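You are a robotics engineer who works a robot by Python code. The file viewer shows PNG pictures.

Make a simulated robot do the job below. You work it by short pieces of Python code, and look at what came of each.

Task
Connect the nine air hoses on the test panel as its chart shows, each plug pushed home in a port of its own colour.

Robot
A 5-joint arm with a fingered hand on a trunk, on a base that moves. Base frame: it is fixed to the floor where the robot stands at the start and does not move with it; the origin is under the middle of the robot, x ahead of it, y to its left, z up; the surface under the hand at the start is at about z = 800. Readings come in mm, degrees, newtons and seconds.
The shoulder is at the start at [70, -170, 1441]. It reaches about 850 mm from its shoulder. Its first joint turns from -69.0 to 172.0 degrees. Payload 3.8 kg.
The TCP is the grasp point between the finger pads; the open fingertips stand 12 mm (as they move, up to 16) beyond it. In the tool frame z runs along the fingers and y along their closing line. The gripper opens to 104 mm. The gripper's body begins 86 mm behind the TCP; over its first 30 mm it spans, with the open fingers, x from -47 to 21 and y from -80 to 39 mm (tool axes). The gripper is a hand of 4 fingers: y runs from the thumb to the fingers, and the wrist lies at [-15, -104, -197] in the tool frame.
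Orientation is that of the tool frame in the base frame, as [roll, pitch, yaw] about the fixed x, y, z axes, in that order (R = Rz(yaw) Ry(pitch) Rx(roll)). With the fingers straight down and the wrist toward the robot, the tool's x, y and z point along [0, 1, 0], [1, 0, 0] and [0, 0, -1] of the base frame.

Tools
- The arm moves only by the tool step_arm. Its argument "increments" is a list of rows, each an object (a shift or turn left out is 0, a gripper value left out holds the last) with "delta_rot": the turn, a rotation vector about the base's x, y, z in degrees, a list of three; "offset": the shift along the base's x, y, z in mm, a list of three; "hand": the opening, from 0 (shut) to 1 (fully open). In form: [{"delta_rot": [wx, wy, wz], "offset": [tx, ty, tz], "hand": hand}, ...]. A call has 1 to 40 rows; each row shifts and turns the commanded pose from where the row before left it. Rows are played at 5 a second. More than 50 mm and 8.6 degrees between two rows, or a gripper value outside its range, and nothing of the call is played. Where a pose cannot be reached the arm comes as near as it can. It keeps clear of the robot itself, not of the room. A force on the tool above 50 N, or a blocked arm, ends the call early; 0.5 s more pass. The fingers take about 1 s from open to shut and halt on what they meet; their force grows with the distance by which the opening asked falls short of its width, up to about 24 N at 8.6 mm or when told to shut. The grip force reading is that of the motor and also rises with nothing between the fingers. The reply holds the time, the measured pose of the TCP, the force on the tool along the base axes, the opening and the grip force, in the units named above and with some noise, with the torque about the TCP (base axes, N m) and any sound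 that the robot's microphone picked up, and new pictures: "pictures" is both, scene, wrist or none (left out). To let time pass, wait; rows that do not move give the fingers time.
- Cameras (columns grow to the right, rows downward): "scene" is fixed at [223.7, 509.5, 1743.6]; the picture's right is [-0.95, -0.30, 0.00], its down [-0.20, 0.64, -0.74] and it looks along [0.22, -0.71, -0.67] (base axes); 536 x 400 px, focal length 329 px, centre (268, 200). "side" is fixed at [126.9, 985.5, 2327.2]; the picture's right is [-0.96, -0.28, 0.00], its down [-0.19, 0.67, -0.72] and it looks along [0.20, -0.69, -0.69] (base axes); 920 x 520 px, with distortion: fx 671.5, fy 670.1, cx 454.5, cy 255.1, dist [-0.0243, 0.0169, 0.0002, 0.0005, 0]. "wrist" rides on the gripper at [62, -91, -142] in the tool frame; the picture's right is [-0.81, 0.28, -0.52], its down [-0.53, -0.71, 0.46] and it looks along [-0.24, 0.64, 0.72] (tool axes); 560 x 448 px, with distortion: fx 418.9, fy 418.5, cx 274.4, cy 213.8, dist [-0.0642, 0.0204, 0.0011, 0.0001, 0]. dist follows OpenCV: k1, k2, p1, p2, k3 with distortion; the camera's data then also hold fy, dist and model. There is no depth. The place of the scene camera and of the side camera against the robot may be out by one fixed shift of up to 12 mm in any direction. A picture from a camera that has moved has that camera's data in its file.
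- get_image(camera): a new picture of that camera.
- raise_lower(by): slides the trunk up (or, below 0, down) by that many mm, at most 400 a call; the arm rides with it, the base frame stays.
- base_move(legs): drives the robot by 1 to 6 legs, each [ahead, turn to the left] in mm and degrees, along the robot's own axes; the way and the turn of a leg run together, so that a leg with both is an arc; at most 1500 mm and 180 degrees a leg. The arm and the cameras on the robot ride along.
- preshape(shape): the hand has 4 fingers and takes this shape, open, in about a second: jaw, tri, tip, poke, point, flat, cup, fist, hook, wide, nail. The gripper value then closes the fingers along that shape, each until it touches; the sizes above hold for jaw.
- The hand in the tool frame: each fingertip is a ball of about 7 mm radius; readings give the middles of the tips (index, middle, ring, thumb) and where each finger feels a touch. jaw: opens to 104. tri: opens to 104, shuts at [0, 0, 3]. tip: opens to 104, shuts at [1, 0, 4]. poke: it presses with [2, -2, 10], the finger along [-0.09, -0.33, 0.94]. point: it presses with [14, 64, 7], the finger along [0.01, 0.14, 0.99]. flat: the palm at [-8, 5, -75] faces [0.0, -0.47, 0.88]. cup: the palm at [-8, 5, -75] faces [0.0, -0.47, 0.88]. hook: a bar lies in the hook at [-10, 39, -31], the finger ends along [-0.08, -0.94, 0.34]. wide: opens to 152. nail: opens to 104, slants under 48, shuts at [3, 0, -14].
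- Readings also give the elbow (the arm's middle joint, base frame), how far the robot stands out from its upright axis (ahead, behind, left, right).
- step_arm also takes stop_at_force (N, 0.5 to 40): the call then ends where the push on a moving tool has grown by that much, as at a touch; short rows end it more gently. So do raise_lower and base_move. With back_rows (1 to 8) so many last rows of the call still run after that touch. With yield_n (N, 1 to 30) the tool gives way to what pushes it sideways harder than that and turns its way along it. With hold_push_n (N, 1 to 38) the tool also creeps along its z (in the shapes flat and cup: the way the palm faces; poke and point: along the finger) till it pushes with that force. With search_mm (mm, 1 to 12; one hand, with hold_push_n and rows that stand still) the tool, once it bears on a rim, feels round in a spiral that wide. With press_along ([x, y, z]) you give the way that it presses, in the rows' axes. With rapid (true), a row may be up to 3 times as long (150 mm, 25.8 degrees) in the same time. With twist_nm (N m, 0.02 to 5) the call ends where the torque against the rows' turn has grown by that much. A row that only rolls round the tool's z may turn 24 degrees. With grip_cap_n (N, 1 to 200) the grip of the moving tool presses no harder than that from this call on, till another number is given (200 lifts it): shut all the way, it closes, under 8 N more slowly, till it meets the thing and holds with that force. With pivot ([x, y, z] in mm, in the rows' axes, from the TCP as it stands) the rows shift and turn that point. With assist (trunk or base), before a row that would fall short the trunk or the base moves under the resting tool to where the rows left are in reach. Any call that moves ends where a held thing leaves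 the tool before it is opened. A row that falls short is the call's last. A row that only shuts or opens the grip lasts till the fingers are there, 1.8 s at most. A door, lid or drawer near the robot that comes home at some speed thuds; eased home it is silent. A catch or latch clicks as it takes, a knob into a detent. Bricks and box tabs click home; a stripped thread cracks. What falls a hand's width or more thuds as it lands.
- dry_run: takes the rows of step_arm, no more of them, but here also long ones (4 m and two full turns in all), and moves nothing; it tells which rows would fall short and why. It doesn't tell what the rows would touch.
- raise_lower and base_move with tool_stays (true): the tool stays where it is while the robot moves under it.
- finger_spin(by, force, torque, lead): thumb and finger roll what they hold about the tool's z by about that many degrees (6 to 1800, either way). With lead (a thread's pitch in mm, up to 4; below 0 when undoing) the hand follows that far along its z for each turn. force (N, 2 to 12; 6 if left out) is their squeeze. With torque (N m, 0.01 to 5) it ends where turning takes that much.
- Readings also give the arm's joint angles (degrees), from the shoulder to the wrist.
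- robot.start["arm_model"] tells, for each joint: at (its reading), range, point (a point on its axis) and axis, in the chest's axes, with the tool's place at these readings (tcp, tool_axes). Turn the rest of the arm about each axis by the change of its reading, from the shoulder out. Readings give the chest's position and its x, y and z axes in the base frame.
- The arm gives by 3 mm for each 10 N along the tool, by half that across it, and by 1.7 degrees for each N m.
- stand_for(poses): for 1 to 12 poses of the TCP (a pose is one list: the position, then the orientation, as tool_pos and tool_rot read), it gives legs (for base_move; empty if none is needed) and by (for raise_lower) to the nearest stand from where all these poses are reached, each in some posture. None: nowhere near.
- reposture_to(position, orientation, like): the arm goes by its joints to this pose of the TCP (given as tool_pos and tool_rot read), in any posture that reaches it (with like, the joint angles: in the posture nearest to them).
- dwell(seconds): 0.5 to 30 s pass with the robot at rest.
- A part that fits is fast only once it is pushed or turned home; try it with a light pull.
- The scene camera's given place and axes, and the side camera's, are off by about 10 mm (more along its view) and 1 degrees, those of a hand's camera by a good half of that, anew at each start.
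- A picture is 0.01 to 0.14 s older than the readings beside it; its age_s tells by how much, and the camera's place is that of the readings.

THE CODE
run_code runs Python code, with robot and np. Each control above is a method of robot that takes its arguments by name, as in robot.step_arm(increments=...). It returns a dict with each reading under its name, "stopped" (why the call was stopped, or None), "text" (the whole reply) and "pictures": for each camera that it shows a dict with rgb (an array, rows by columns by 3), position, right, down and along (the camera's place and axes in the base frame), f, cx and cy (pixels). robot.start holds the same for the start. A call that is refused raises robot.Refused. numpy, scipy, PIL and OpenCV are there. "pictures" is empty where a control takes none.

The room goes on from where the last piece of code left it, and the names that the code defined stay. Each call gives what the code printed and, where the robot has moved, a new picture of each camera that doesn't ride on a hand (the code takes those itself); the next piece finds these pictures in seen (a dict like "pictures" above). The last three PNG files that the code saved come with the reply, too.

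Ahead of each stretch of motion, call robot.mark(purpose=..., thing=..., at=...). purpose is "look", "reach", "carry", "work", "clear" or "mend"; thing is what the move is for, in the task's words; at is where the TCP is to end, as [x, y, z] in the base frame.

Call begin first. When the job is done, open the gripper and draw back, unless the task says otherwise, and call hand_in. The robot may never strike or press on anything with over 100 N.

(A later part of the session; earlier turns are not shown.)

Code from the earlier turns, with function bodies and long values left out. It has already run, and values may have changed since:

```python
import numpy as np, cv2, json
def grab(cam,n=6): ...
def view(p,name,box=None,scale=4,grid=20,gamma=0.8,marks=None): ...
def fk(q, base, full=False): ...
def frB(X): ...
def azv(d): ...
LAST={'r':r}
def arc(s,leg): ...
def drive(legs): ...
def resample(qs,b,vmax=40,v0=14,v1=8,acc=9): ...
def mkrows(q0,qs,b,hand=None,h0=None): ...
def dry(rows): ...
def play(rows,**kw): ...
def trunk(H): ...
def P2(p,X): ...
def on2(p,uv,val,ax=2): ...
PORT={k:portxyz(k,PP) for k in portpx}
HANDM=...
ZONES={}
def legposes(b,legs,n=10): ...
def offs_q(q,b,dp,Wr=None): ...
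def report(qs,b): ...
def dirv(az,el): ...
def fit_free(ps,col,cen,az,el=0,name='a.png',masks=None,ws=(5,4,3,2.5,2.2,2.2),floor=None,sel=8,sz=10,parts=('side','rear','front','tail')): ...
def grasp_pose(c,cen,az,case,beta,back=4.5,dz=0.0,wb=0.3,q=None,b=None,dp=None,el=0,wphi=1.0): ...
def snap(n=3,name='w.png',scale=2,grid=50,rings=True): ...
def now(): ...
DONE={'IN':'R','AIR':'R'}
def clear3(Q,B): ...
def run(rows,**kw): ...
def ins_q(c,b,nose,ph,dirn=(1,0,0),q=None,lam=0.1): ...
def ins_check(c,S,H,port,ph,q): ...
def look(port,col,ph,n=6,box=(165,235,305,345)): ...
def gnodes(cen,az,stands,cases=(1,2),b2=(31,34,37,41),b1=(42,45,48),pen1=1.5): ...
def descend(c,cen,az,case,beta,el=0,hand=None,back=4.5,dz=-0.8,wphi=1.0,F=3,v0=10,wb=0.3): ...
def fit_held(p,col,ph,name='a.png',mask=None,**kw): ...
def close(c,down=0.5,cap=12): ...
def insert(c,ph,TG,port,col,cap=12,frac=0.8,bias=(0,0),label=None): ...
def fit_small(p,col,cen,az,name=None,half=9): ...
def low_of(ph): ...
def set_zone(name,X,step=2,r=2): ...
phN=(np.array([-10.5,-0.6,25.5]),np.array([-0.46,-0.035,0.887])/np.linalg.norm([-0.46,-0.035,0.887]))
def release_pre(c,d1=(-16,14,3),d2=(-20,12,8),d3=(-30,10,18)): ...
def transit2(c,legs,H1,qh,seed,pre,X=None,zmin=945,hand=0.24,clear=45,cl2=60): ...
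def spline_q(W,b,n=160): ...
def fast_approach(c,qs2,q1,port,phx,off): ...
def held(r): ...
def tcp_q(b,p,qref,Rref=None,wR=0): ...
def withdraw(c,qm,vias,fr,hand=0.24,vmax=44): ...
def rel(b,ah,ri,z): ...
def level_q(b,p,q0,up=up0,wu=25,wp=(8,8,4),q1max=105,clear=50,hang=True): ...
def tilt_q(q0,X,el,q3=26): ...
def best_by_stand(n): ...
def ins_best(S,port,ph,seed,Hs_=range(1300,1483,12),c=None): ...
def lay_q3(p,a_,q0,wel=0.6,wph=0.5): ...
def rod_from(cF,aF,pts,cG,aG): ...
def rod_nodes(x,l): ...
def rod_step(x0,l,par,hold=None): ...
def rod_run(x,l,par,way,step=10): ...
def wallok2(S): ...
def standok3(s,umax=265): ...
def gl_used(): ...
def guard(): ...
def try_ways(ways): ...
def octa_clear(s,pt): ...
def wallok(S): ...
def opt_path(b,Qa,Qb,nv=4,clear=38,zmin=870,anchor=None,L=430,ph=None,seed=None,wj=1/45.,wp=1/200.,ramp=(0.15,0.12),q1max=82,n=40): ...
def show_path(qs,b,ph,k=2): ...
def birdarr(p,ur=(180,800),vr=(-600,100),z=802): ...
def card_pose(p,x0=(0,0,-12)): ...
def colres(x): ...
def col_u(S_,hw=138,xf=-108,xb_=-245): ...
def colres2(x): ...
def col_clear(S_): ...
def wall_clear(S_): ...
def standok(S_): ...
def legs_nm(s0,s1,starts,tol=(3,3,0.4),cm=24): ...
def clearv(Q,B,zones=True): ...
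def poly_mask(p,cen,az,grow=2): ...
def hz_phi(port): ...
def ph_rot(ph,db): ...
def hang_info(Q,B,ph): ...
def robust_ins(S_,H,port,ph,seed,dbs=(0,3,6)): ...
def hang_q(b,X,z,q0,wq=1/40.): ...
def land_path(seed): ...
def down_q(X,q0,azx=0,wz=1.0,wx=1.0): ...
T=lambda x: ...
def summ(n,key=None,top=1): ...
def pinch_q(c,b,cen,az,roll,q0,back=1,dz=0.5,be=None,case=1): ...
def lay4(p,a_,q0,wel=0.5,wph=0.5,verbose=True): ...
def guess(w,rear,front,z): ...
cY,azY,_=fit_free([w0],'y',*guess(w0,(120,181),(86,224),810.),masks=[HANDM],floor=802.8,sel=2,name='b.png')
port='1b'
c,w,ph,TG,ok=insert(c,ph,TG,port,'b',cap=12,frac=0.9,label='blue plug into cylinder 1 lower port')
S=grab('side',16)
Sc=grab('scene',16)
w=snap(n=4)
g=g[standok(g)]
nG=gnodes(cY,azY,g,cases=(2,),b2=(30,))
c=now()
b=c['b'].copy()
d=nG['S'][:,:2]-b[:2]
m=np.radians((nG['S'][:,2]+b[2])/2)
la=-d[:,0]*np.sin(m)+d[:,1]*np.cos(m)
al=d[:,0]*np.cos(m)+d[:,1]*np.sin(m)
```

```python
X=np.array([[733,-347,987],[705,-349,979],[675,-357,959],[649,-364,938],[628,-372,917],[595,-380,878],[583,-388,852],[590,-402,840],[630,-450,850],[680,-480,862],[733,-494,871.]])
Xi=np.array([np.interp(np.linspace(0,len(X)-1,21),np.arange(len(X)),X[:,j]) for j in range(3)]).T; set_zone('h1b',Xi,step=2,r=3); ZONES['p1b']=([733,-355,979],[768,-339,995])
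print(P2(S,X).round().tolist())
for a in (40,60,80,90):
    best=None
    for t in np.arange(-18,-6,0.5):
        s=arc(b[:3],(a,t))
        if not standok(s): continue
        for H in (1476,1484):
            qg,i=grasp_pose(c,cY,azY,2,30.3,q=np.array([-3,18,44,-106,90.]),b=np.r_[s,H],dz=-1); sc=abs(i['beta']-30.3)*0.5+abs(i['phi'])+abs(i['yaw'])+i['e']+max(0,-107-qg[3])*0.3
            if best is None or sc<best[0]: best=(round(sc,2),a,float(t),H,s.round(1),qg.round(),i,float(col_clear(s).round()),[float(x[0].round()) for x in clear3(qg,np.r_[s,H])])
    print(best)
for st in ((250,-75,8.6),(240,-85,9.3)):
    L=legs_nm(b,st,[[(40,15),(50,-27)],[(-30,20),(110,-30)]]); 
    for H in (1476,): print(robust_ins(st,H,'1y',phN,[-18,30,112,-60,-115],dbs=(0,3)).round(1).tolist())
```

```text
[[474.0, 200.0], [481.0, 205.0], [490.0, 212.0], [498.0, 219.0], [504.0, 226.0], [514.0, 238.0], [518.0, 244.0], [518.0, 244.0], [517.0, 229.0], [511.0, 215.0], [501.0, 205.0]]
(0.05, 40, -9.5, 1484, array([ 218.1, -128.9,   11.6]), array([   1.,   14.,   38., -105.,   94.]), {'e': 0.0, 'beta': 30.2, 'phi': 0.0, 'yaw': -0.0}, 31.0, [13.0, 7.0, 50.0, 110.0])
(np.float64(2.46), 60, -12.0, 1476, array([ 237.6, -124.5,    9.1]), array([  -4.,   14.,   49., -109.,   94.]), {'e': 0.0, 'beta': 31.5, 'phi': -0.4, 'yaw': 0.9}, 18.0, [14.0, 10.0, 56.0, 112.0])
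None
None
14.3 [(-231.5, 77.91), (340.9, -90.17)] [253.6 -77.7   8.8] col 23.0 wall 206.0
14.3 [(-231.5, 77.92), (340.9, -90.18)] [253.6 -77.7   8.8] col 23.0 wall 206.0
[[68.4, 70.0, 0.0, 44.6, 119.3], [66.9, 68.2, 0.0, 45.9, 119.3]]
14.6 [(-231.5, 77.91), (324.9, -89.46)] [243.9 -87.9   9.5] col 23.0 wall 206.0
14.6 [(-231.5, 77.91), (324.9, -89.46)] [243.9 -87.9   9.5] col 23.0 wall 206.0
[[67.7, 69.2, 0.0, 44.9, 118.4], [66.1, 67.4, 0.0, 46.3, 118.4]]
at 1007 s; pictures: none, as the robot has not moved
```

```python
leg=(44,-10.0); H1=1483; b1=np.r_[arc(b[:3],leg),H1]; print(b1,col_clear(legposes(b,[leg])).round())
qg,i=grasp_pose(c,cY,azY,2,30.3,q=np.array([1,14,40,-105,94.]),b=b1,dz=-1); print(qg.round(),i)
print(robust_ins(b1,H1,'1y',phN,[-18,30,112,-60,-115],dbs=(0,3)).round(1).tolist())
qh,i=grasp_pose(c,cY+azv(azY)*-5+[0,0,24],azY,2,32,q=qg+np.array([-6,0,14,0,0]),b=b1,wb=1.0,wphi=0.3); print(qh.round(),i,fk(qh,b1)[0].round())
pre=release_pre(c,(-14,12,5),(-20,12,10),(-30,4,16)); print(clear3(pre[::4],b)[1].round())
rows,qm=transit2(c,[leg],H1,qh,[-28,20,95,-108,80],pre,X=cY,zmin=880,hand=0.24,cl2=50)
path=opt_path(b,pre[[0,12,24,36]],[qm],nv=3,clear=40,zmin=900)
qs=resample(path,b,vmax=44,v0=7,v1=9); print(len(qs)); show_path(qs,b,phN)
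```

```text
[ 222.014 -127.959   11.081 1483.   ] [46. 44. 42. 40. 38. 37. 35. 33. 31. 29.]
[   0.   14.   40. -106.   94.] {'e': 0.0, 'beta': 30.5, 'phi': -0.1, 'yaw': 0.1}
[[62.8, 64.2, 0.0, 46.7, 116.5], [61.2, 62.3, 0.0, 48.3, 116.4]]
[  -5.   15.   54. -114.   96.] {'e': 1.0, 'beta': 32.2, 'phi': 1.8, 'yaw': -0.4} [ 354. -414.  838.]
[ 8. 13. 17. 21. 25. 29. 30. 34. 41. 47.]
mid [ -31.   19.  104. -107.   54.] clear 59.0 85.0 hand [ 350. -404.  880.] [ 346. -412.  902.] [ 343. -418.  902.] seen [155. 202. 225.]
rows 30 env [-20 -12   7  24  36  38  41  44  50  54  57  61  65  67  65  68  73  82  74  69  72  72  75  79  73  68  64  62  60  59] self 85.0
  path [[743, -341, 993], [666, -314, 1028], [619, -315, 1022], [571, -321, 998], [517, -337, 963], [456, -364, 924], [390, -394, 894], [352, -404, 881]] [ 350. -404.  880.]
every row is in reach
cost 1.85 [[-26, 22, 131, -77, -73], [-27, 21, 126, -89, -31], [-29, 21, 117, -100, 11]]
29
[[ -12   25  106  -59 -105  743 -340  993   -2   -2   -5   41   13  152]
 [ -15   23  115  -64 -106  712 -320 1007   -1   -3   -5   69   31  182]
 [ -23   24  127  -70  -96  654 -316 1026   -5   -6   -6  118   65  222]
 [ -25   23  130  -75  -82  619 -318 1019  -17  -10   -7  142   80  237]
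 [ -26   22  131  -79  -68  590 -323 1006  -29  -16   -7  156   86  243]
 [ -27   21  130  -83  -55  563 -333  989  -42  -21   -7  167   91  241]
 [ -27   21  127  -86  -41  536 -344  972  -57  -25   -7  165   86  235]
 [ -27   21  125  -90  -27  510 -356  957  -73  -27   -7  150   83  228]
 [ -28   22  123  -94  -14  483 -365  944  -89  -27   -6  136   75  223]
 [ -28   22  120  -97    0  456 -373  933 -104  -25   -6  124   75  217]
 [ -29   21  117 -100   13  429 -381  921 -118  -22   -6  110   80  212]
 [ -30   21  113 -103   27  403 -388  907 -132  -18   -7   96   89  205]
 [ -30   20  108 -105   40  377 -396  893 -145  -15   -7   82  108  200]
 [ -30   20  105 -106   50  358 -402  884 -153  -12   -8   73  124  196]
 [ -31   19  104 -107   54  350 -404  880 -156  -11   -8   69  131  195]]
at 1007 s; pictures: scene, side
```

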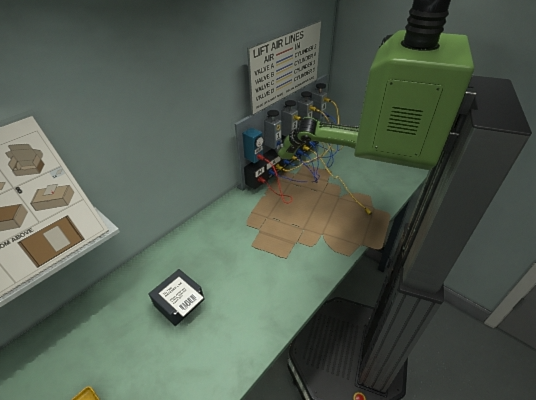

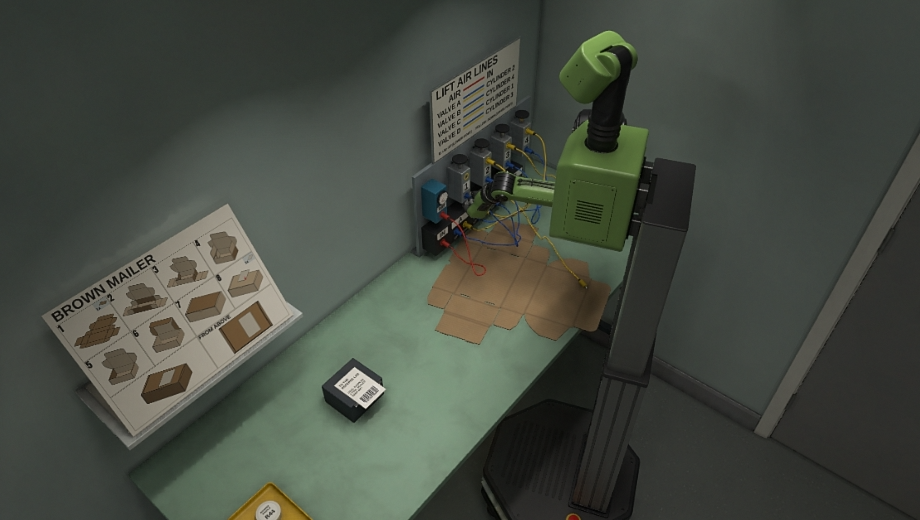

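```python
rows=[{'hand':0.22}]+mkrows(c['q'],qs,b); print(dry(rows))
robot.mark(purpose='clear',thing='blue plug in cylinder 1 lower port',at=list(frB(fk(qs[3],b)[0])))
r=play(rows[:4],stop_at_force=4,grip_cap_n=12)
assert r['stopped'] is None
robot.mark(purpose='reach',thing='free plug of the valve C yellow hose, inserting grip',at=list(frB(cY)))
r=play(rows[4:])
w0=snap(); c=now()
cen,az,el=fit_free([w0],'y',cY,azY,masks=[HANDM],floor=802.8,sel=0.7,ws=(8,6,4,3,2.5,2.2))
```

```text
every row is in reach
t 1009.9 stopped: None | p [ 710.8 -319.9 1007.5] q [ -15.3   23.5  115.1  -64.1 -105.2] b [ 179.8 -140.4   21.1 1460.5] | F [-0.1  0.3  0.2] w 26.9 g 0.1 | fk err [ 0.3  1.  -0.5] [ 0.1 -0.   0.1]
    {"joints allow a turn about the tool's z of": [0.0, 0.0]}
t 1015.6 stopped: None | p [ 348.8 -404.5  878.9] q [ -31.    19.4  104.1 -106.8   54.4] b [ 179.9 -140.6   21.1 1460.5] | F [-0.3  0.5  0.3] w 26.9 g 0.2 | fk err [ 0.3 -0.4 -0.5] [-0.   0.  -0.1]
    {"joints allow a turn about the tool's z of": [0.0, 0.0]}
free fit [ 344.8 -408.3  809.9  157.6    0.2   -0.2] n [90] rms 0.54
at 1016 s; pictures: scene, side, w.png, a.png
```

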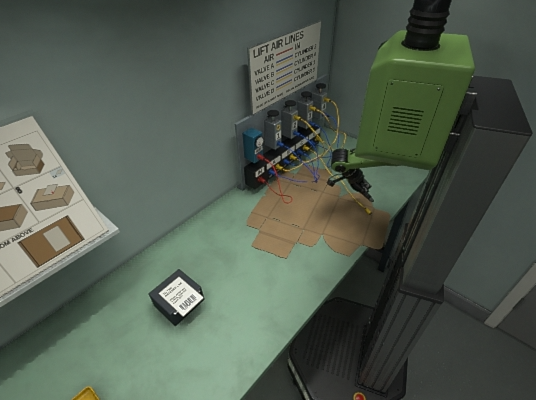

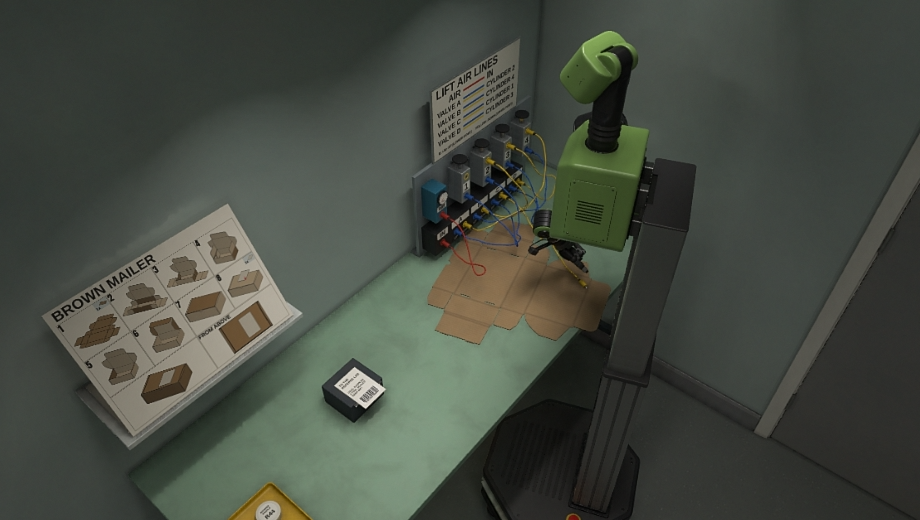

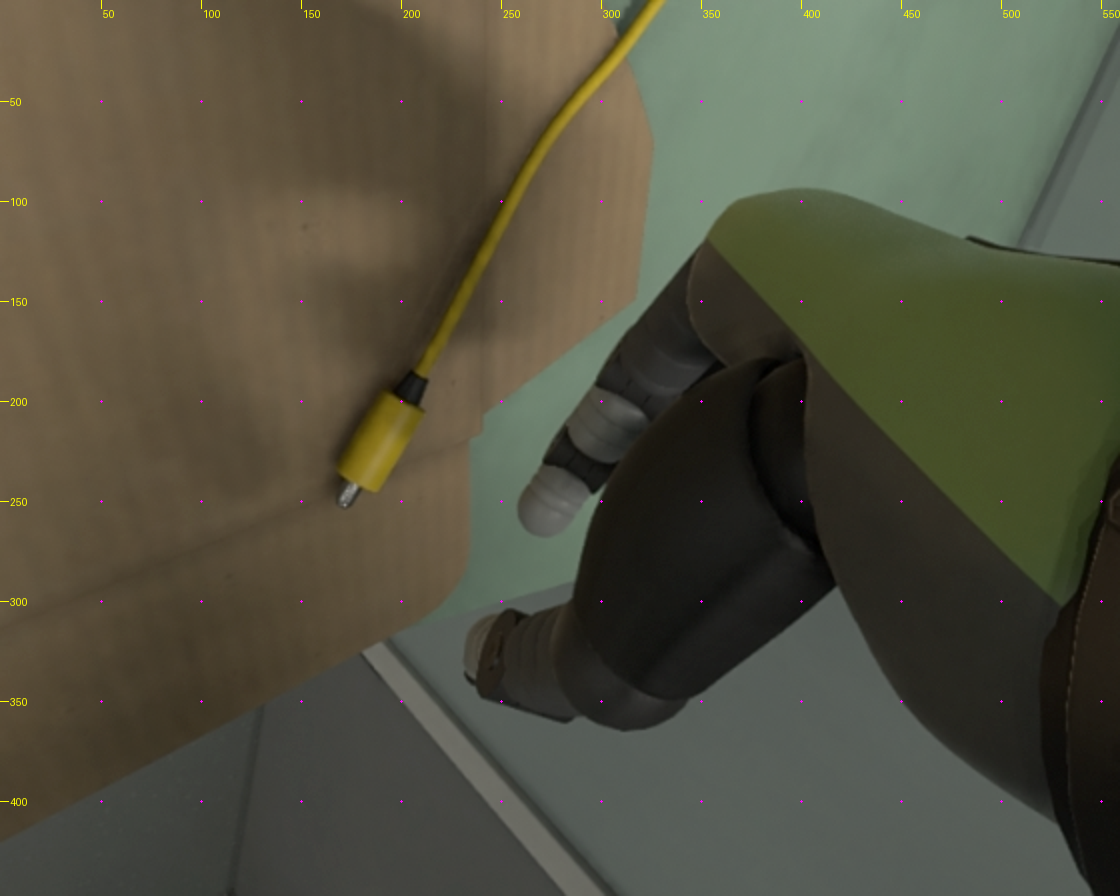

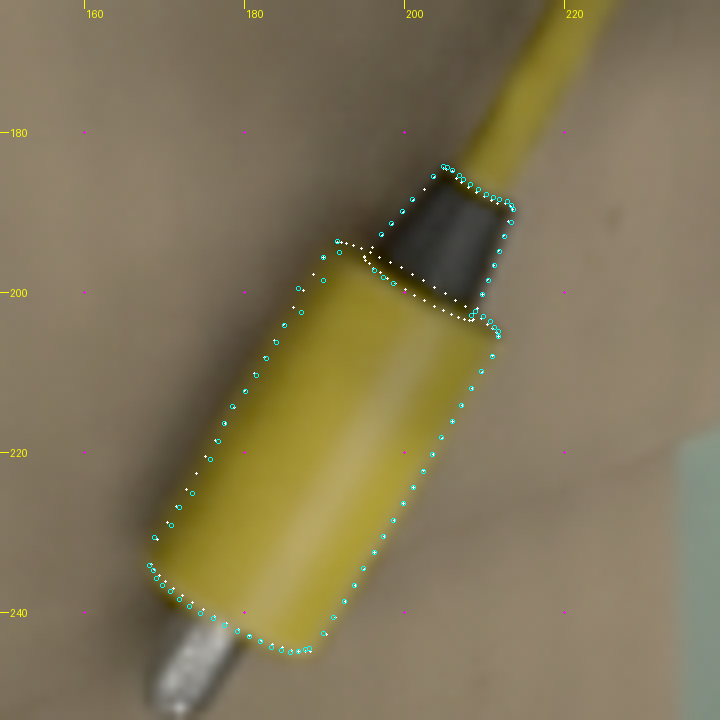

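```python
r=drive([(45,-10.0)]); assert r['stopped'] is None
trunk(1483); w0=snap(name=None); c=now(); b=c['b'].copy(); print(b)
cen,az,el=fit_free([w0],'y',cen,az,masks=[HANDM],floor=802.8,sel=0.7,ws=(8,6,4,3,2.5,2.2),name=None)
for a_ in (155.5,156.5,157.5): print(a_,grasp_pose(c,cen,a_,2,30.3,q=np.array([1,14,40,-105,94.]),dz=-1))
qg,i=grasp_pose(c,cen,156.5,2,30.3,q=np.array([1,14,40,-105,94.]),dz=-1)
qh,i=grasp_pose(c,cen+azv(az)*-4+[0,0,23],156.5,2,32,q=qg+np.array([-6,0,14,0,0]),b=b,wb=1.0,wphi=0.3); print(qh.round(),i,fk(qh,b)[0].round())
p0=fk(c['q'],b)[0]; p1=fk(qh,b)[0]
W=[c['q']]+[tcp_q(b,p0+(p1-p0)*f+[0,0,8],c['q']+(qh-c['q'])*f) for f in (0.35,0.7)]+[qh]
qs=resample(spline_q(W,b),b,vmax=36,v0=10,v1=6); report(qs,b); print(np.round(W).astype(int).tolist(),clear3(qs,b)[1].round())
```

```text
t 1017.1 stopped: None | p [ 343.7 -416.1  879.4] q [ -30.8   19.4  103.8 -107.1   54.3] b [ 223.8 -127.2   11.2 1460.3] | F [-0.3  1.  -0.5] w 26.9 g 0.0 | fk err [-0.5  0.   0.1] [ 0.1 -0.  -0.1]
t 1018.0 stopped: None | p [ 343.5 -416.6  902.9] q [ -30.9   19.5  104.1 -107.3   54.3] b [ 222.3 -128.4   11.2 1481.3] | F [ 0.1  0.2 -0.3] w 26.9 g 0.0 | fk err [0.6 1.1 1.3] [ 0.1 -0.1  0. ]
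[ 222.337 -128.392   11.196 1481.3  ]
free fit [ 343.5 -408.7  809.9  157.3    0.2   -0.2] n [79] rms 0.5
155.5 (array([   2.139,   14.194,   36.253, -104.656,   93.525]), {'e': 0.0, 'beta': 29.5, 'phi': 0.2, 'yaw': -0.4})
156.5 (array([   0.451,   14.166,   39.76 , -105.424,   93.989]), {'e': 0.0, 'beta': 30.6, 'phi': -0.1, 'yaw': 0.2})
157.5 (array([  -0.863,   14.153,   42.467, -105.894,   94.302]), {'e': 0.0, 'beta': 31.5, 'phi': -0.4, 'yaw': 0.7})
[  -5.   15.   53. -114.   96.] {'e': 0.0, 'beta': 32.0, 'phi': 1.9, 'yaw': -0.4} [ 353. -414.  835.]
rows 13 env [80 77 74 68 58 48 37 28 20 13  8  6  6] self 78.0
  path [[343, -418, 900], [344, -418, 898], [345, -417, 894], [346, -417, 888], [349, -416, 879], [350, -415, 868], [351, -415, 858], [352, -416, 848], [354, -416, 840], [355, -416, 834], [356, -416, 831], [357, -415, 830], [357, -415, 829]] [ 357. -415.  829.]
[[-31, 20, 104, -107, 54], [-25, 18, 94, -112, 66], [-20, 17, 84, -112, 77], [-5, 15, 53, -114, 96]] [140. 130. 117. 100.  82.  66.  51.  40.  23.  13.   8.   6.   6.]
at 1018 s; pictures: scene, side
```

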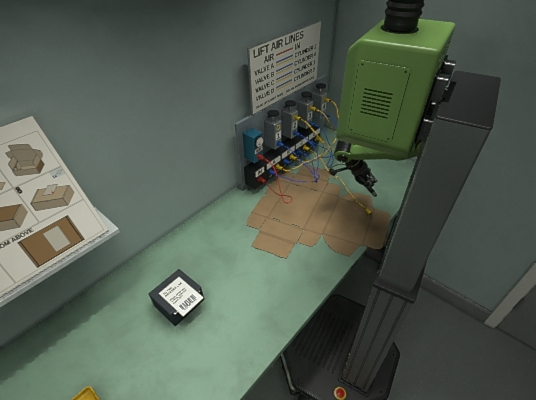

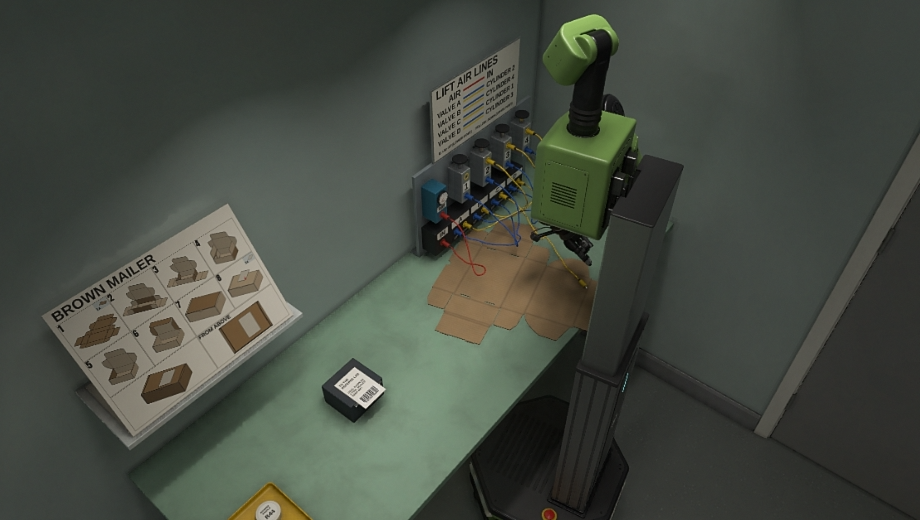

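```python
r=run(mkrows(c['q'],qs,b,hand=0.21)); w=snap(); c=now()
cen,az,el=fit_free([w0,w],'y',cen,az,masks=[HANDM,HANDM],ws=(4,3,2.5,2.2,2.2),floor=802.8,sel=2)
cen2,az2,el2=fit_free([w],'y',cen,az,masks=[HANDM],ws=(3,2.5,2.2,2.2),floor=None,sel=2,name=None)
print(grasp_pose(c,cen,az,2,30.3,dz=-1))
```

```text
t 1020.9 stopped: None | p [ 358.7 -413.5  829.8] q [  -5.    14.8   54.  -112.2   96. ] b [ 222.6 -128.5   11.2 1481.2] | F [-0.8 -0.6  0.4] w 20.5 g 0.1 | fk err [1.  0.3 0.3] [ 0.1 -0.1 -0.1]
    {"joints allow a turn about the tool's z of": [20.0, 0.0]}
free fit [ 343.7 -408.3  810.4  156.5    1.2   -0.2] n [80, 49] rms 0.55
free fit [ 343.7 -408.   810.7  155.7    1.4   -0.2] n [51] rms 0.54
(array([   0.266,   14.115,   40.376, -105.909,   94.046]), {'e': 0.0, 'beta': 30.5, 'phi': -0.1, 'yaw': 0.1})
at 1021 s; pictures: scene, side, w.png, a.png
```

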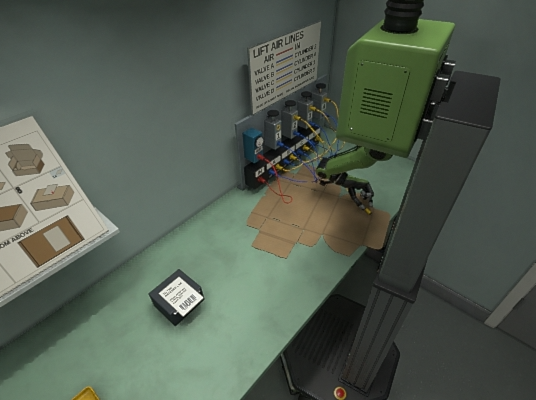

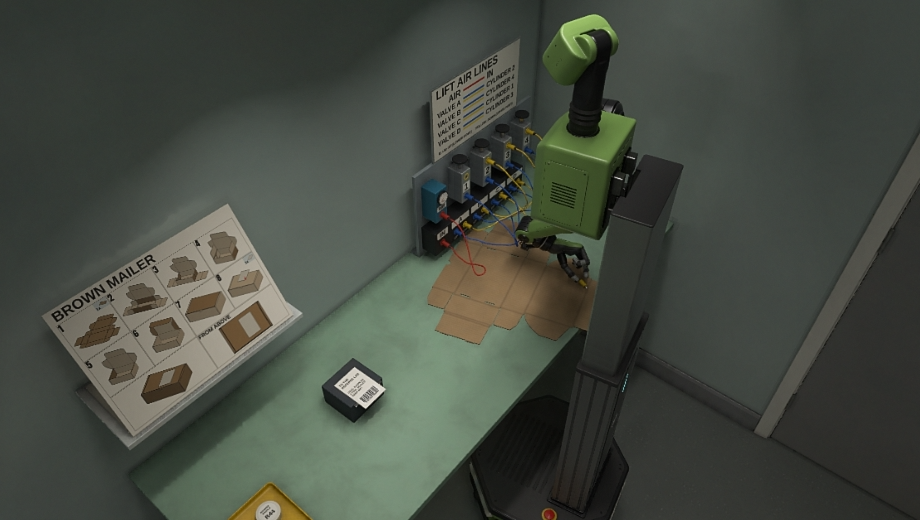

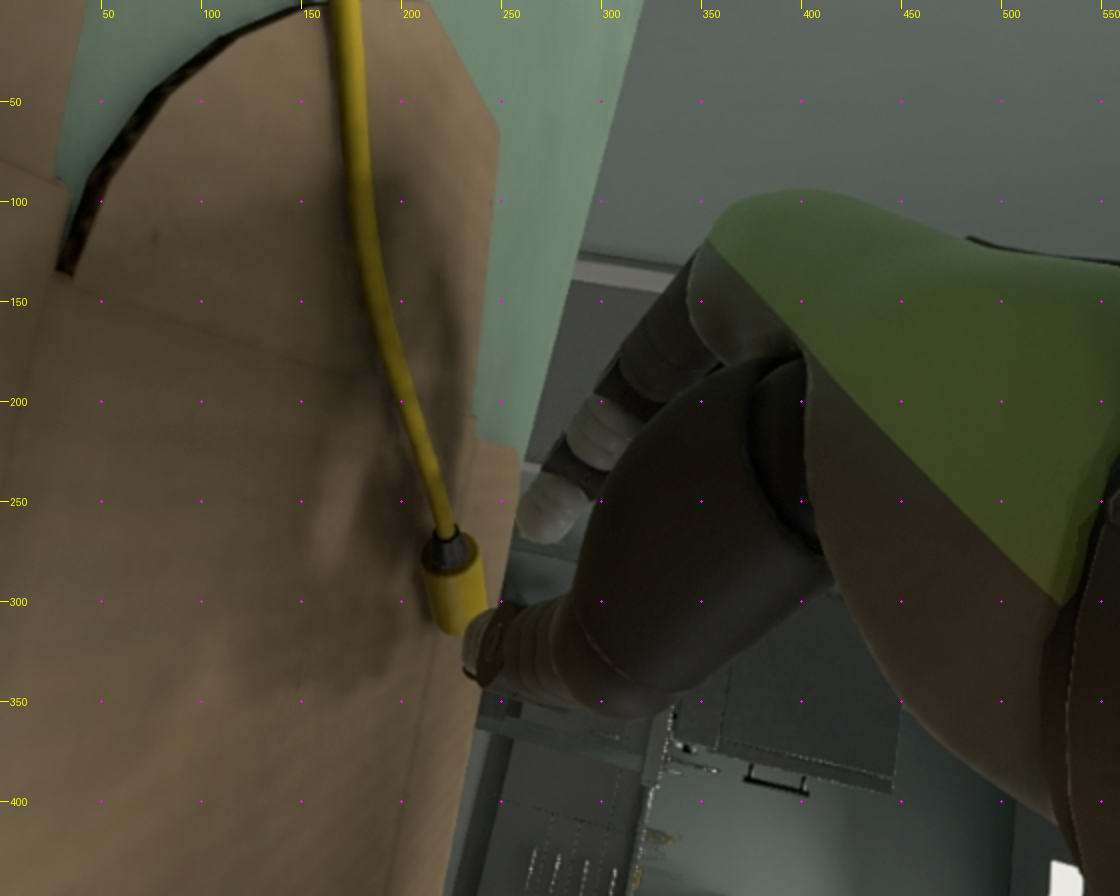

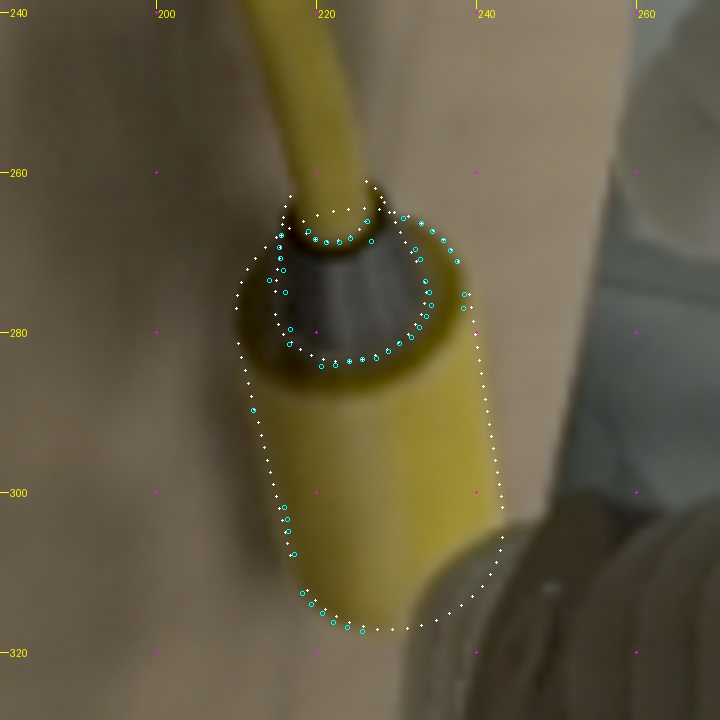

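```python
cen=np.array([343.7,-408.1,810.6]); az=156.3; b=c['b'].copy()
qg,i=grasp_pose(c,cen,az,2,30.3,dz=-0.3); print(qg.round(),i)
port='1y'; q0,e=ins_q(c,b,PORT[port],phN,q=[-18,30,112,-60,-115]); ins_check(c,b,b[3],port,phN,q0)
qa,e=ins_q(c,b,PORT[port]+[-24,0,2],phN,q=q0); qb_,e2=ins_q(c,b,PORT[port]+[-58,0,2],phN,q=qa,lam=0.3); print(qa.round(),e,qb_.round(),e2)
ql=offs_q(qg,b,[3,-1,14])
path=opt_path(b,[qg,ql],[qb_,qa],nv=4,clear=36,zmin=925,anchor=np.array([650,-505,865.]),L=290,ph=phN,ramp=(0.25,0.12))
qs=resample(path,b,vmax=42,v0=8,v1=6); print(len(qs)); show_path(qs,b,phN); print(clear3(qs,b)[3].min())
```

```text
[   0.   14.   40. -106.   94.] {'e': 0.0, 'beta': 30.3, 'phi': 0.0, 'yaw': -0.0}
1481.2 [ -17.   19.  124.  -65. -119.] [ -11.   18.  119.  -66. -121.] [  -8.   17.  116.  -67. -123.] e 0.0 0.0 phi 62.4 64.2 dir [ 0. -0.] [ 0. -0.] [-0.  0.] clear [25.0, 45.0, 182.0, 112.0]
[ -16.   18.  123.  -66. -119.] 0.001426589629416329 [ -22.   20.  128.  -65. -116.] 0.020376669190332503
cost 5.15 [[-17, 34, 76, -107, 38], [-16, 26, 98, -106, -10], [-20, 24, 115, -96, -52], [-24, 21, 126, -79, -89]]
39
[[   0   14   42 -108   95  351 -407  816  154   -3  -10   16    4   49]
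 [  -4   16   50 -111   91  354 -429  833  157   -2  -10   33    8   60]
 [  -9   23   59 -111   76  360 -496  860  167    0  -10   56   26   69]
 [ -13   29   66 -109   61  370 -550  889  179    3  -10   81   27   72]
 [ -16   33   73 -108   47  384 -582  915 -169    6   -9  103   30   81]
 [ -18   35   79 -107   34  399 -594  934 -157    7   -8  117   35   88]
 [ -18   34   84 -107   21  416 -581  942 -145    6   -7  121   41   92]
 [ -18   32   89 -107    9  434 -550  942 -135    3   -6  119   45   96]
 [ -17   28   95 -106   -3  453 -511  940 -125   -4   -5  117   42  103]
 [ -16   25  100 -105  -15  473 -481  942 -114  -10   -5  121   36  118]
 [ -17   24  105 -103  -27  494 -466  950 -101  -15   -4  131   44  134]
 [ -18   24  110 -100  -38  514 -459  960  -88  -19   -4  142   48  150]
 [ -20   24  114  -96  -50  535 -452  971  -73  -21   -5  155   55  166]
 [ -21   24  118  -92  -62  557 -438  981  -58  -21   -5  166   58  182]
 [ -22   22  122  -87  -74  581 -417  993  -44  -20   -5  162   61  198]
 [ -23   21  125  -81  -86  605 -394 1009  -30  -16   -6  155   59  212]
 [ -24   20  128  -74  -97  630 -373 1030  -17  -11   -6  144   60  223]
 [ -25   20  129  -67 -109  657 -354 1055   -5   -4   -5  126   63  228]
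 [ -20   19  126  -65 -118  696 -345 1068    1    0   -5   88   62  214]
 [ -16   18  123  -66 -119  717 -345 1067    0    0   -5   67   54  203]]
91.24526590131322
at 1021 s; pictures: none, as the robot has not moved
```

```python
path=opt_path(b,[qg,ql],[qb_,qa],nv=4,clear=28,zmin=905,anchor=np.array([650,-505,865.]),L=290,ph=phN,ramp=(0.3,0.12),wp=1/110.)
qs=resample(path,b,vmax=42,v0=8,v1=6); print(len(qs)); show_path(qs,b,phN); print(clear3(qs,b)[3].min())
c,w=descend(c,cen,az,2,30.3,hand=0.205,back=4.5,dz=-0.2,F=3)
view(w,'a.png',(215,235,305,345),8,grid=10)
print(P2(w,cen-13*azv(az)))
```

```text
cost 6.24 [[-21, 23, 90, -106, 35], [-22, 21, 109, -99, -7], [-25, 21, 123, -87, -48], [-26, 20, 128, -74, -86]]
39
[[   0   14   42 -108   95  351 -410  817  154   -3  -10   18    4   49]
 [  -4   15   51 -111   91  355 -417  830  157   -2  -10   30    7   59]
 [  -8   17   61 -111   79  360 -436  842  165   -1  -10   37   11   79]
 [ -13   20   71 -110   66  367 -452  856  176    0   -9   47   31   94]
 [ -16   21   79 -109   53  374 -463  871 -173   -1   -9   58   48  103]
 [ -20   23   87 -107   41  383 -470  886 -161   -2   -8   71   72  116]
 [ -22   24   94 -105   29  396 -469  901 -149   -5   -7   84   88  129]
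 [ -23   24  100 -104   17  414 -460  913 -138   -9   -7   96   82  143]
 [ -23   23  105 -102    5  440 -443  923 -126  -15   -6  107   61  154]
 [ -22   21  109  -99   -7  469 -426  932 -114  -20   -6  118   49  164]
 [ -23   21  114  -95  -19  492 -417  943 -100  -24   -6  132   51  177]
 [ -24   21  118  -92  -31  512 -412  957  -85  -25   -6  147   58  191]
 [ -25   21  122  -88  -43  532 -407  971  -70  -25   -6  161   62  204]
 [ -26   21  125  -84  -56  554 -399  986  -55  -23   -6  175   65  215]
 [ -26   21  127  -80  -69  578 -388 1000  -41  -19   -7  167   69  222]
 [ -26   20  128  -75  -82  604 -376 1016  -28  -14   -7  155   65  227]
 [ -26   20  129  -70  -95  629 -364 1035  -16   -8   -6  143   66  231]
 [ -25   20  130  -66 -108  657 -351 1057   -5   -3   -5  126   65  230]
 [ -20   19  126  -65 -118  696 -345 1068    1    0   -5   88   61  214]
 [ -16   18  123  -66 -119  717 -345 1067    0    0   -5   67   54  203]]
90.59944132845212
{'e': 0.0, 'beta': 30.3, 'phi': 0.0, 'yaw': -0.0} [13.0, 5.0, 49.0, 111.0]
t 1022.6 stopped: None | p [ 350.1 -411.2  813.5] q [   0.5   14.1   40.  -106.2   94.2] b [ 222.3 -128.5   11.2 1481.2] | F [-0.1  1.3  0.7] w 20.5 g 0.1 | fk err [0.2 0.  0.7] [ 0. -0. -0.]
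    {"joints allow a turn about the tool's z of": [0.0, 0.0]}
[259.166 276.199]
at 1023 s; pictures: scene, side, a.png
```

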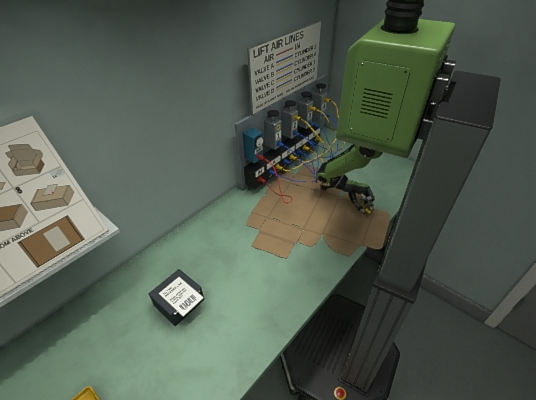

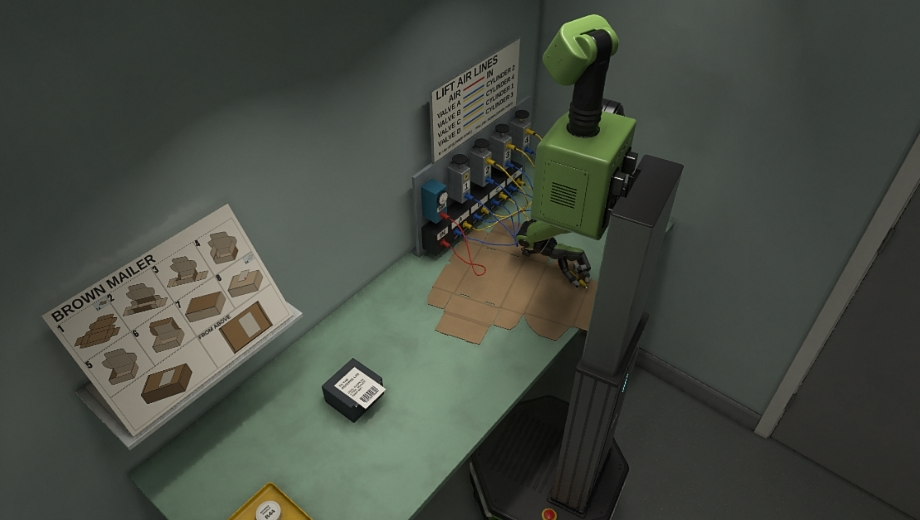

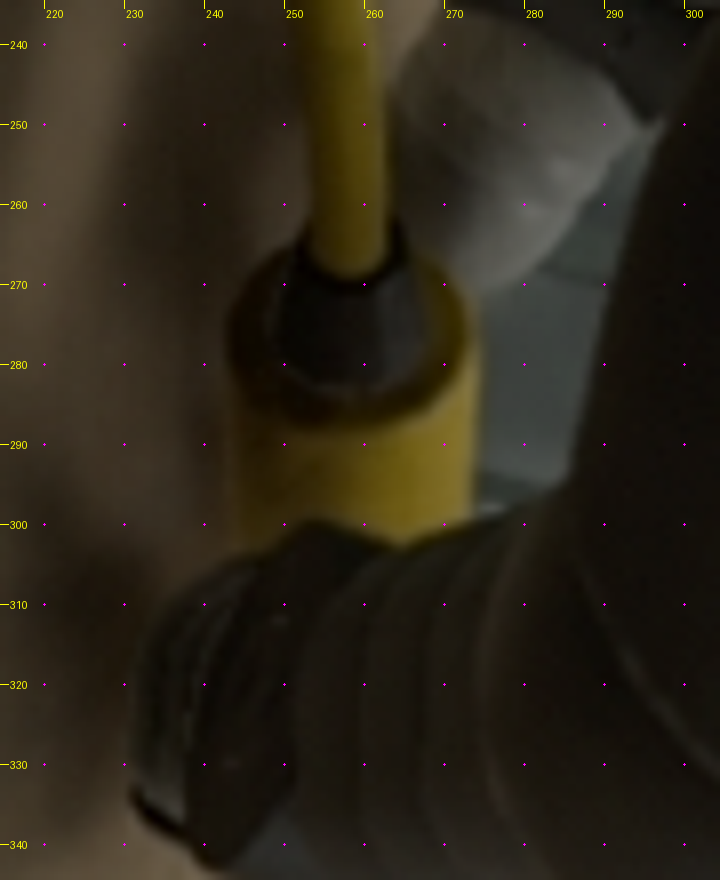

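```python
WV=[[-21,23,90,-106,35],[-22,21,109,-99,-7],[-25,21,123,-87,-48],[-26,20,128,-74,-86]]
c,w=close(c,down=1.5,cap=12); r=LAST['r']
yg=((r['fingertips'][0][1]+r['fingertips'][3][1])/2+(r['touch'][0][1]+r['touch'][3][1])/2)/2
ph=fit_held(w,'y',phN,ygrip=yg); print(ph,low_of(ph))
```

```text
t 1024.0 stopped: None | p [ 350.  -412.2  812. ] q [   0.8   14.2   39.2 -105.7   94.2] b [ 222.3 -128.3   11.2 1481.2] | F [-0.5  0.6  2.5] w 8.3 g 5.9 | fk err [0.1 0.3 0.2] [0.1 0.  0.1]
    {'mean force': [-0.2, -0.48, 2.04], 'touch': [[1.1, 10.3, 5.5], None, None, [-0.4, -6.1, 2.1]], "joints allow a turn about the tool's z of": [0.0, 0.0]}
   tips [1.4, 12.5, 4.1] [-0.6, -12.4, 2.9]
held n 50 rms 0.56 dr -0.3 | ahead 3.9 low -1.5 y 1.1 beta -32.1 yaw -1.8 nose [-14.5   0.3  25. ]
(array([-14.49 ,   0.268,  24.988]), array([-0.532, -0.031,  0.846])) -1.3959300255793117
at 1024 s; pictures: scene, side, a.png
```

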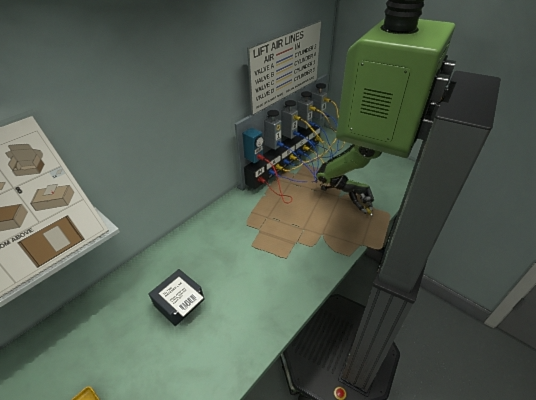

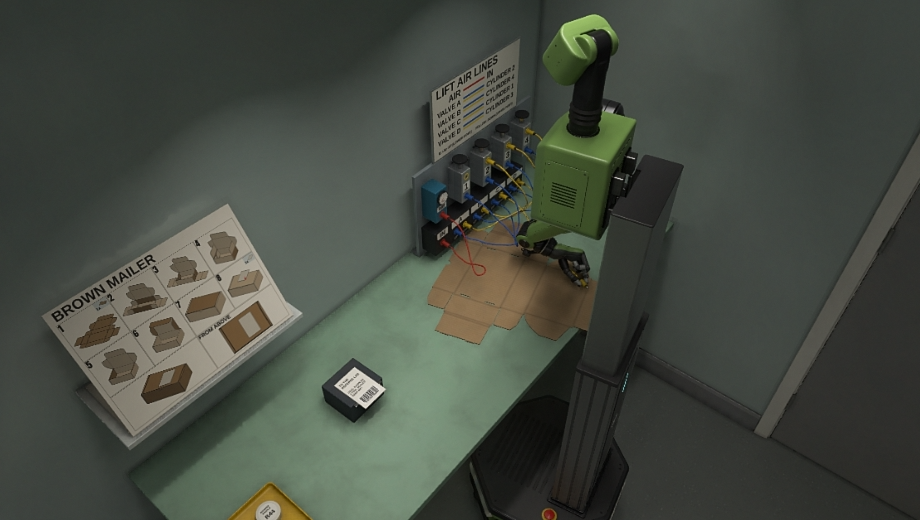

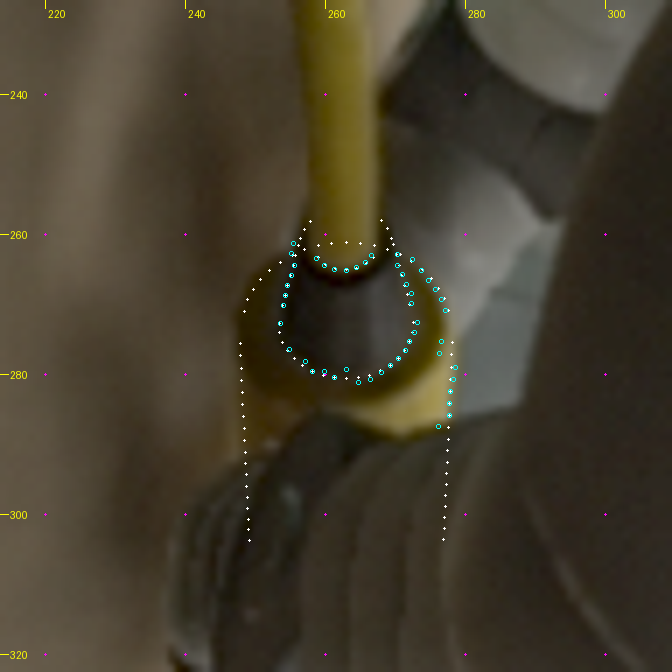

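```python
robot.mark(purpose='mend',thing='grip on the yellow plug of the valve C hose',at=list(frB(c['p']+[0,0,0.8])))
q1=offs_q(c['q'],c['b'],[0,0,0.8]); rows=mkrows(c['q'],[q1],c['b'])
r=play([{'hand':0.18}]+rows+[{}]); w=snap(name=None); c=now(); view(w,'b.png',(215,235,305,345),6,grid=10)
f_=fit_free([w],'y',cen,az,masks=[HANDM],ws=(3,2.5,2.2,2.2),floor=None,sel=2,name=None); print(P2(w,f_[0]-13*dirv(f_[1],f_[2])))
```

```text
t 1025.4 stopped: None | p [ 350.3 -412.1  811.6] q [   0.9   14.1   39.1 -105.6   94.2] b [ 222.4 -128.5   11.2 1481.2] | F [-0.   0.3  0.6] w 19.5 g 0.0 | fk err [-0.2 -0.7  0.3] [-0.   0.1  0. ]
    {'touch': [[3.7, 19.3, 11.0], None, None, None], "joints allow a turn about the tool's z of": [0.0, 0.0]}
numpy/_core/_methods.py:222: RuntimeWarning: Degrees of freedom <= 0 for slice
  ret = _var(a, axis=axis, dtype=dtype, out=out, ddof=ddof,
numpy/_core/_methods.py:180: RuntimeWarning: invalid value encountered in divide
  arrmean = um.true_divide(arrmean, div, out=arrmean,
numpy/_core/_methods.py:214: RuntimeWarning: invalid value encountered in scalar divide
  ret = ret.dtype.type(ret / rcount)
free fit [ 343.7 -408.1  810.6  156.3    0.    -0.1] n [0] rms nan
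[263.507 277.329]
at 1025 s; pictures: scene, side, b.png
```

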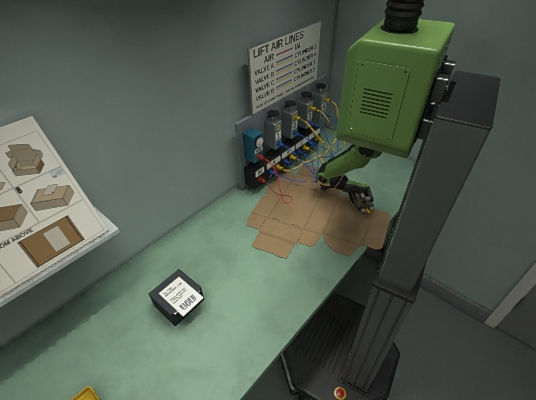

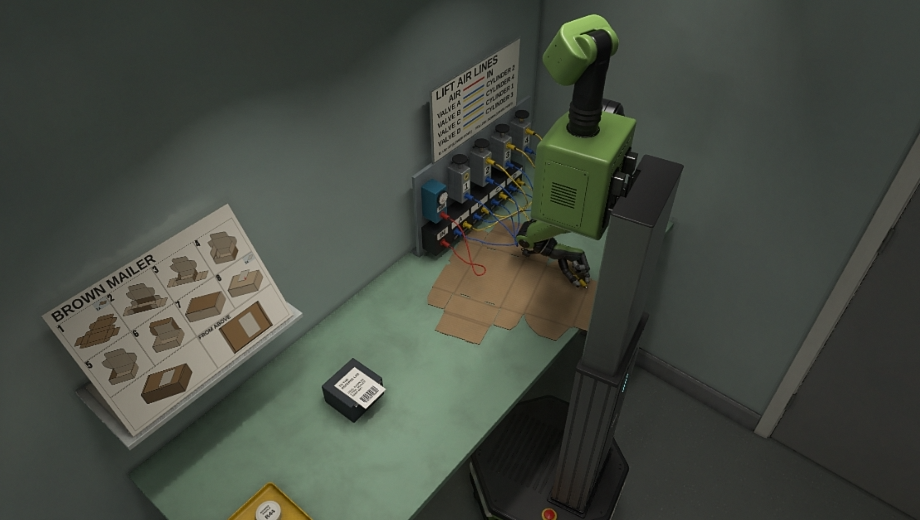

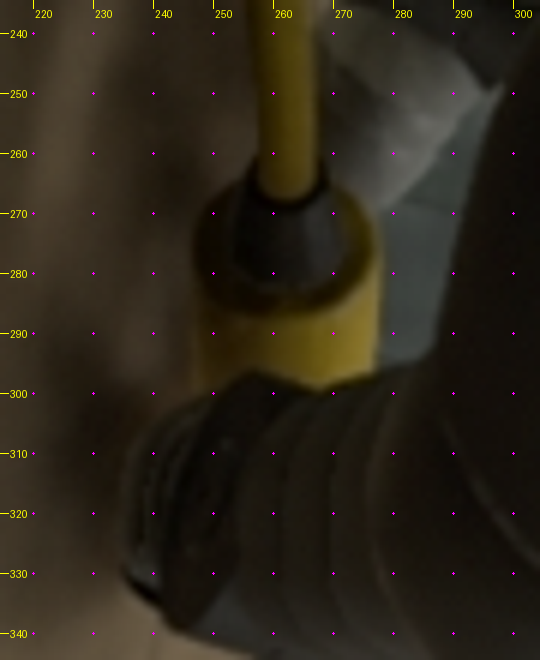

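```python
c,w=close(c,down=-0.9,cap=12); r=LAST['r']
yg=((r['fingertips'][0][1]+r['fingertips'][3][1])/2+(r['touch'][0][1]+r['touch'][3][1])/2)/2
ph=fit_held(w,'y',phN,ygrip=yg); print(ph,low_of(ph))
```

```text
t 1026.9 stopped: None | p [ 349.5 -411.6  814.4] q [   0.6   14.2   39.8 -106.2   94.2] b [ 222.1 -128.3   11.2 1481.3] | F [-1.  -0.5  1.9] w 10.2 g 11.7 | fk err [-0.4  0.5  1.2] [-0. -0. -0.]
    {'mean force': [-0.38, 0.03, 1.36], 'touch': [[1.5, 9.0, 5.4], None, None, [0.7, -5.6, 2.7]], "joints allow a turn about the tool's z of": [0.0, 0.0]}
   tips [2.0, 11.5, 3.7] [0.1, -12.2, 3.5]
held n 43 rms 0.73 dr -0.2 | ahead 3.9 low -0.1 y 0.7 beta -30.0 yaw -1.6 nose [-12.5  -0.1  26.2]
(array([-12.464,  -0.069,  26.231]), array([-0.5  , -0.029,  0.866])) 0.008335762060051797
at 1027 s; pictures: scene, side, a.png
```

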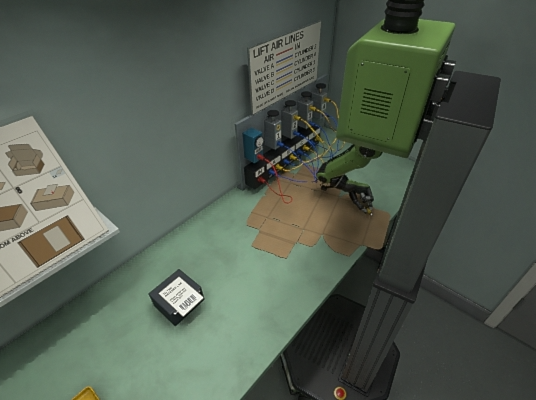

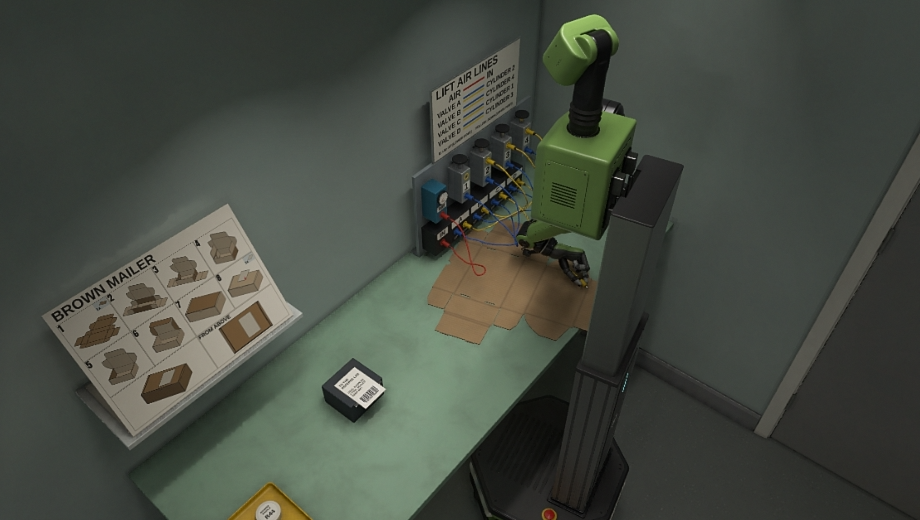

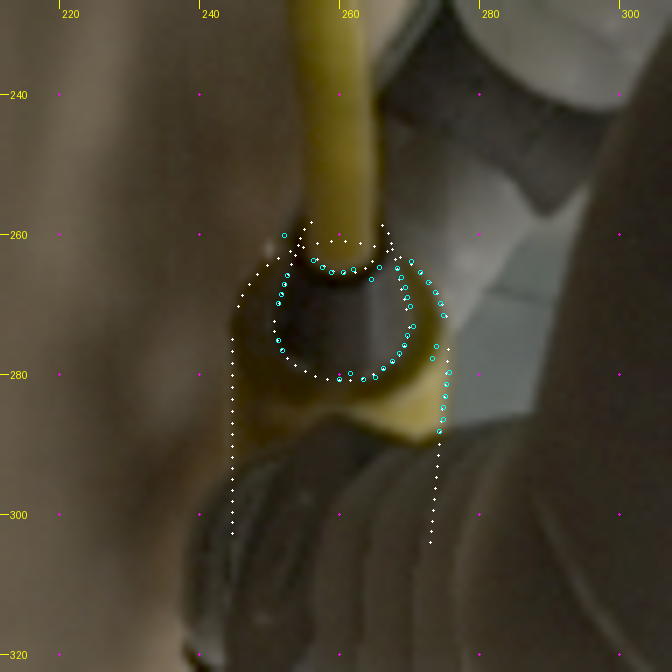

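```python
b=c['b'].copy(); phx=(ph[0]+[0.5,0,0.3],ph[1])
q0,e=ins_q(c,b,PORT[port],phx,q=[-11,18,119,-66,-121]); qa,e=ins_q(c,b,PORT[port]+[-22,0,1],phx,q=q0); qb_,e2=ins_q(c,b,PORT[port]+[-56,0,1],phx,q=qa,lam=0.3)
ql=offs_q(c['q'],b,[3,-1,13])
W=[c['q'],ql]+WV+[qb_,qa]
qs=resample(spline_q(W,b),b,vmax=46,v0=8,v1=6); env=clearv(qs,b)[0]; assert env[7:].min()>22 and e<0.5,(env,e)
rows=mkrows(c['q'],qs,b); assert len(rows)<=40 and max(np.linalg.norm(r_['delta_rot']) for r_ in rows)<8.55
robot.mark(purpose='carry',thing='yellow plug of the valve C hose to cylinder 1 upper port',at=list(frB(fk(qa,b)[0])))
r=play(rows)
if held(r):
    c,w,ph,TG=look(port,'y',phx,n=3); print(low_of(ph),r['fingertips'][0],r['fingertips'][3])
```

```text
t 1034.5 stopped: None | p [ 719.4 -344.9 1066.5] q [ -14.4   17.8  122.6  -67.9 -117.3] b [ 222.5 -128.5   11.2 1481.2] | F [ 0.4  0.7 -0.5] w 9.5 g 12.1 | fk err [1.  0.1 0.3] [ 0.   0.  -0.1]
    {'touch': [[-0.3, 7.7, 3.7], None, None, [-0.6, -5.4, 2.5]], "joints allow a turn about the tool's z of": [0.0, 0.0]}
rings ['Ab', 'Bb', 'By', 'Cb', '1b', '1y', '2b', '2y'] [1.19 0.67 1.21 0.12 0.18 0.02] max res 0.5
held n 68 rms 0.38 dr 0.0 | ahead 4.1 low -0.1 y 1.2 beta -30.8 yaw -1.9 nose [-12.9   0.3  26.3]
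TG [-0.   0.1 -0.2] nose-port [-19.    2.4   0.9] dir [0.9 0.6] rear [-54.2   1.8   0.6]
0.0021360363230217712 [1.1, 12.5, 5.0] [0.1, -12.2, 3.5]
at 1034 s; pictures: scene, side, a.png
```

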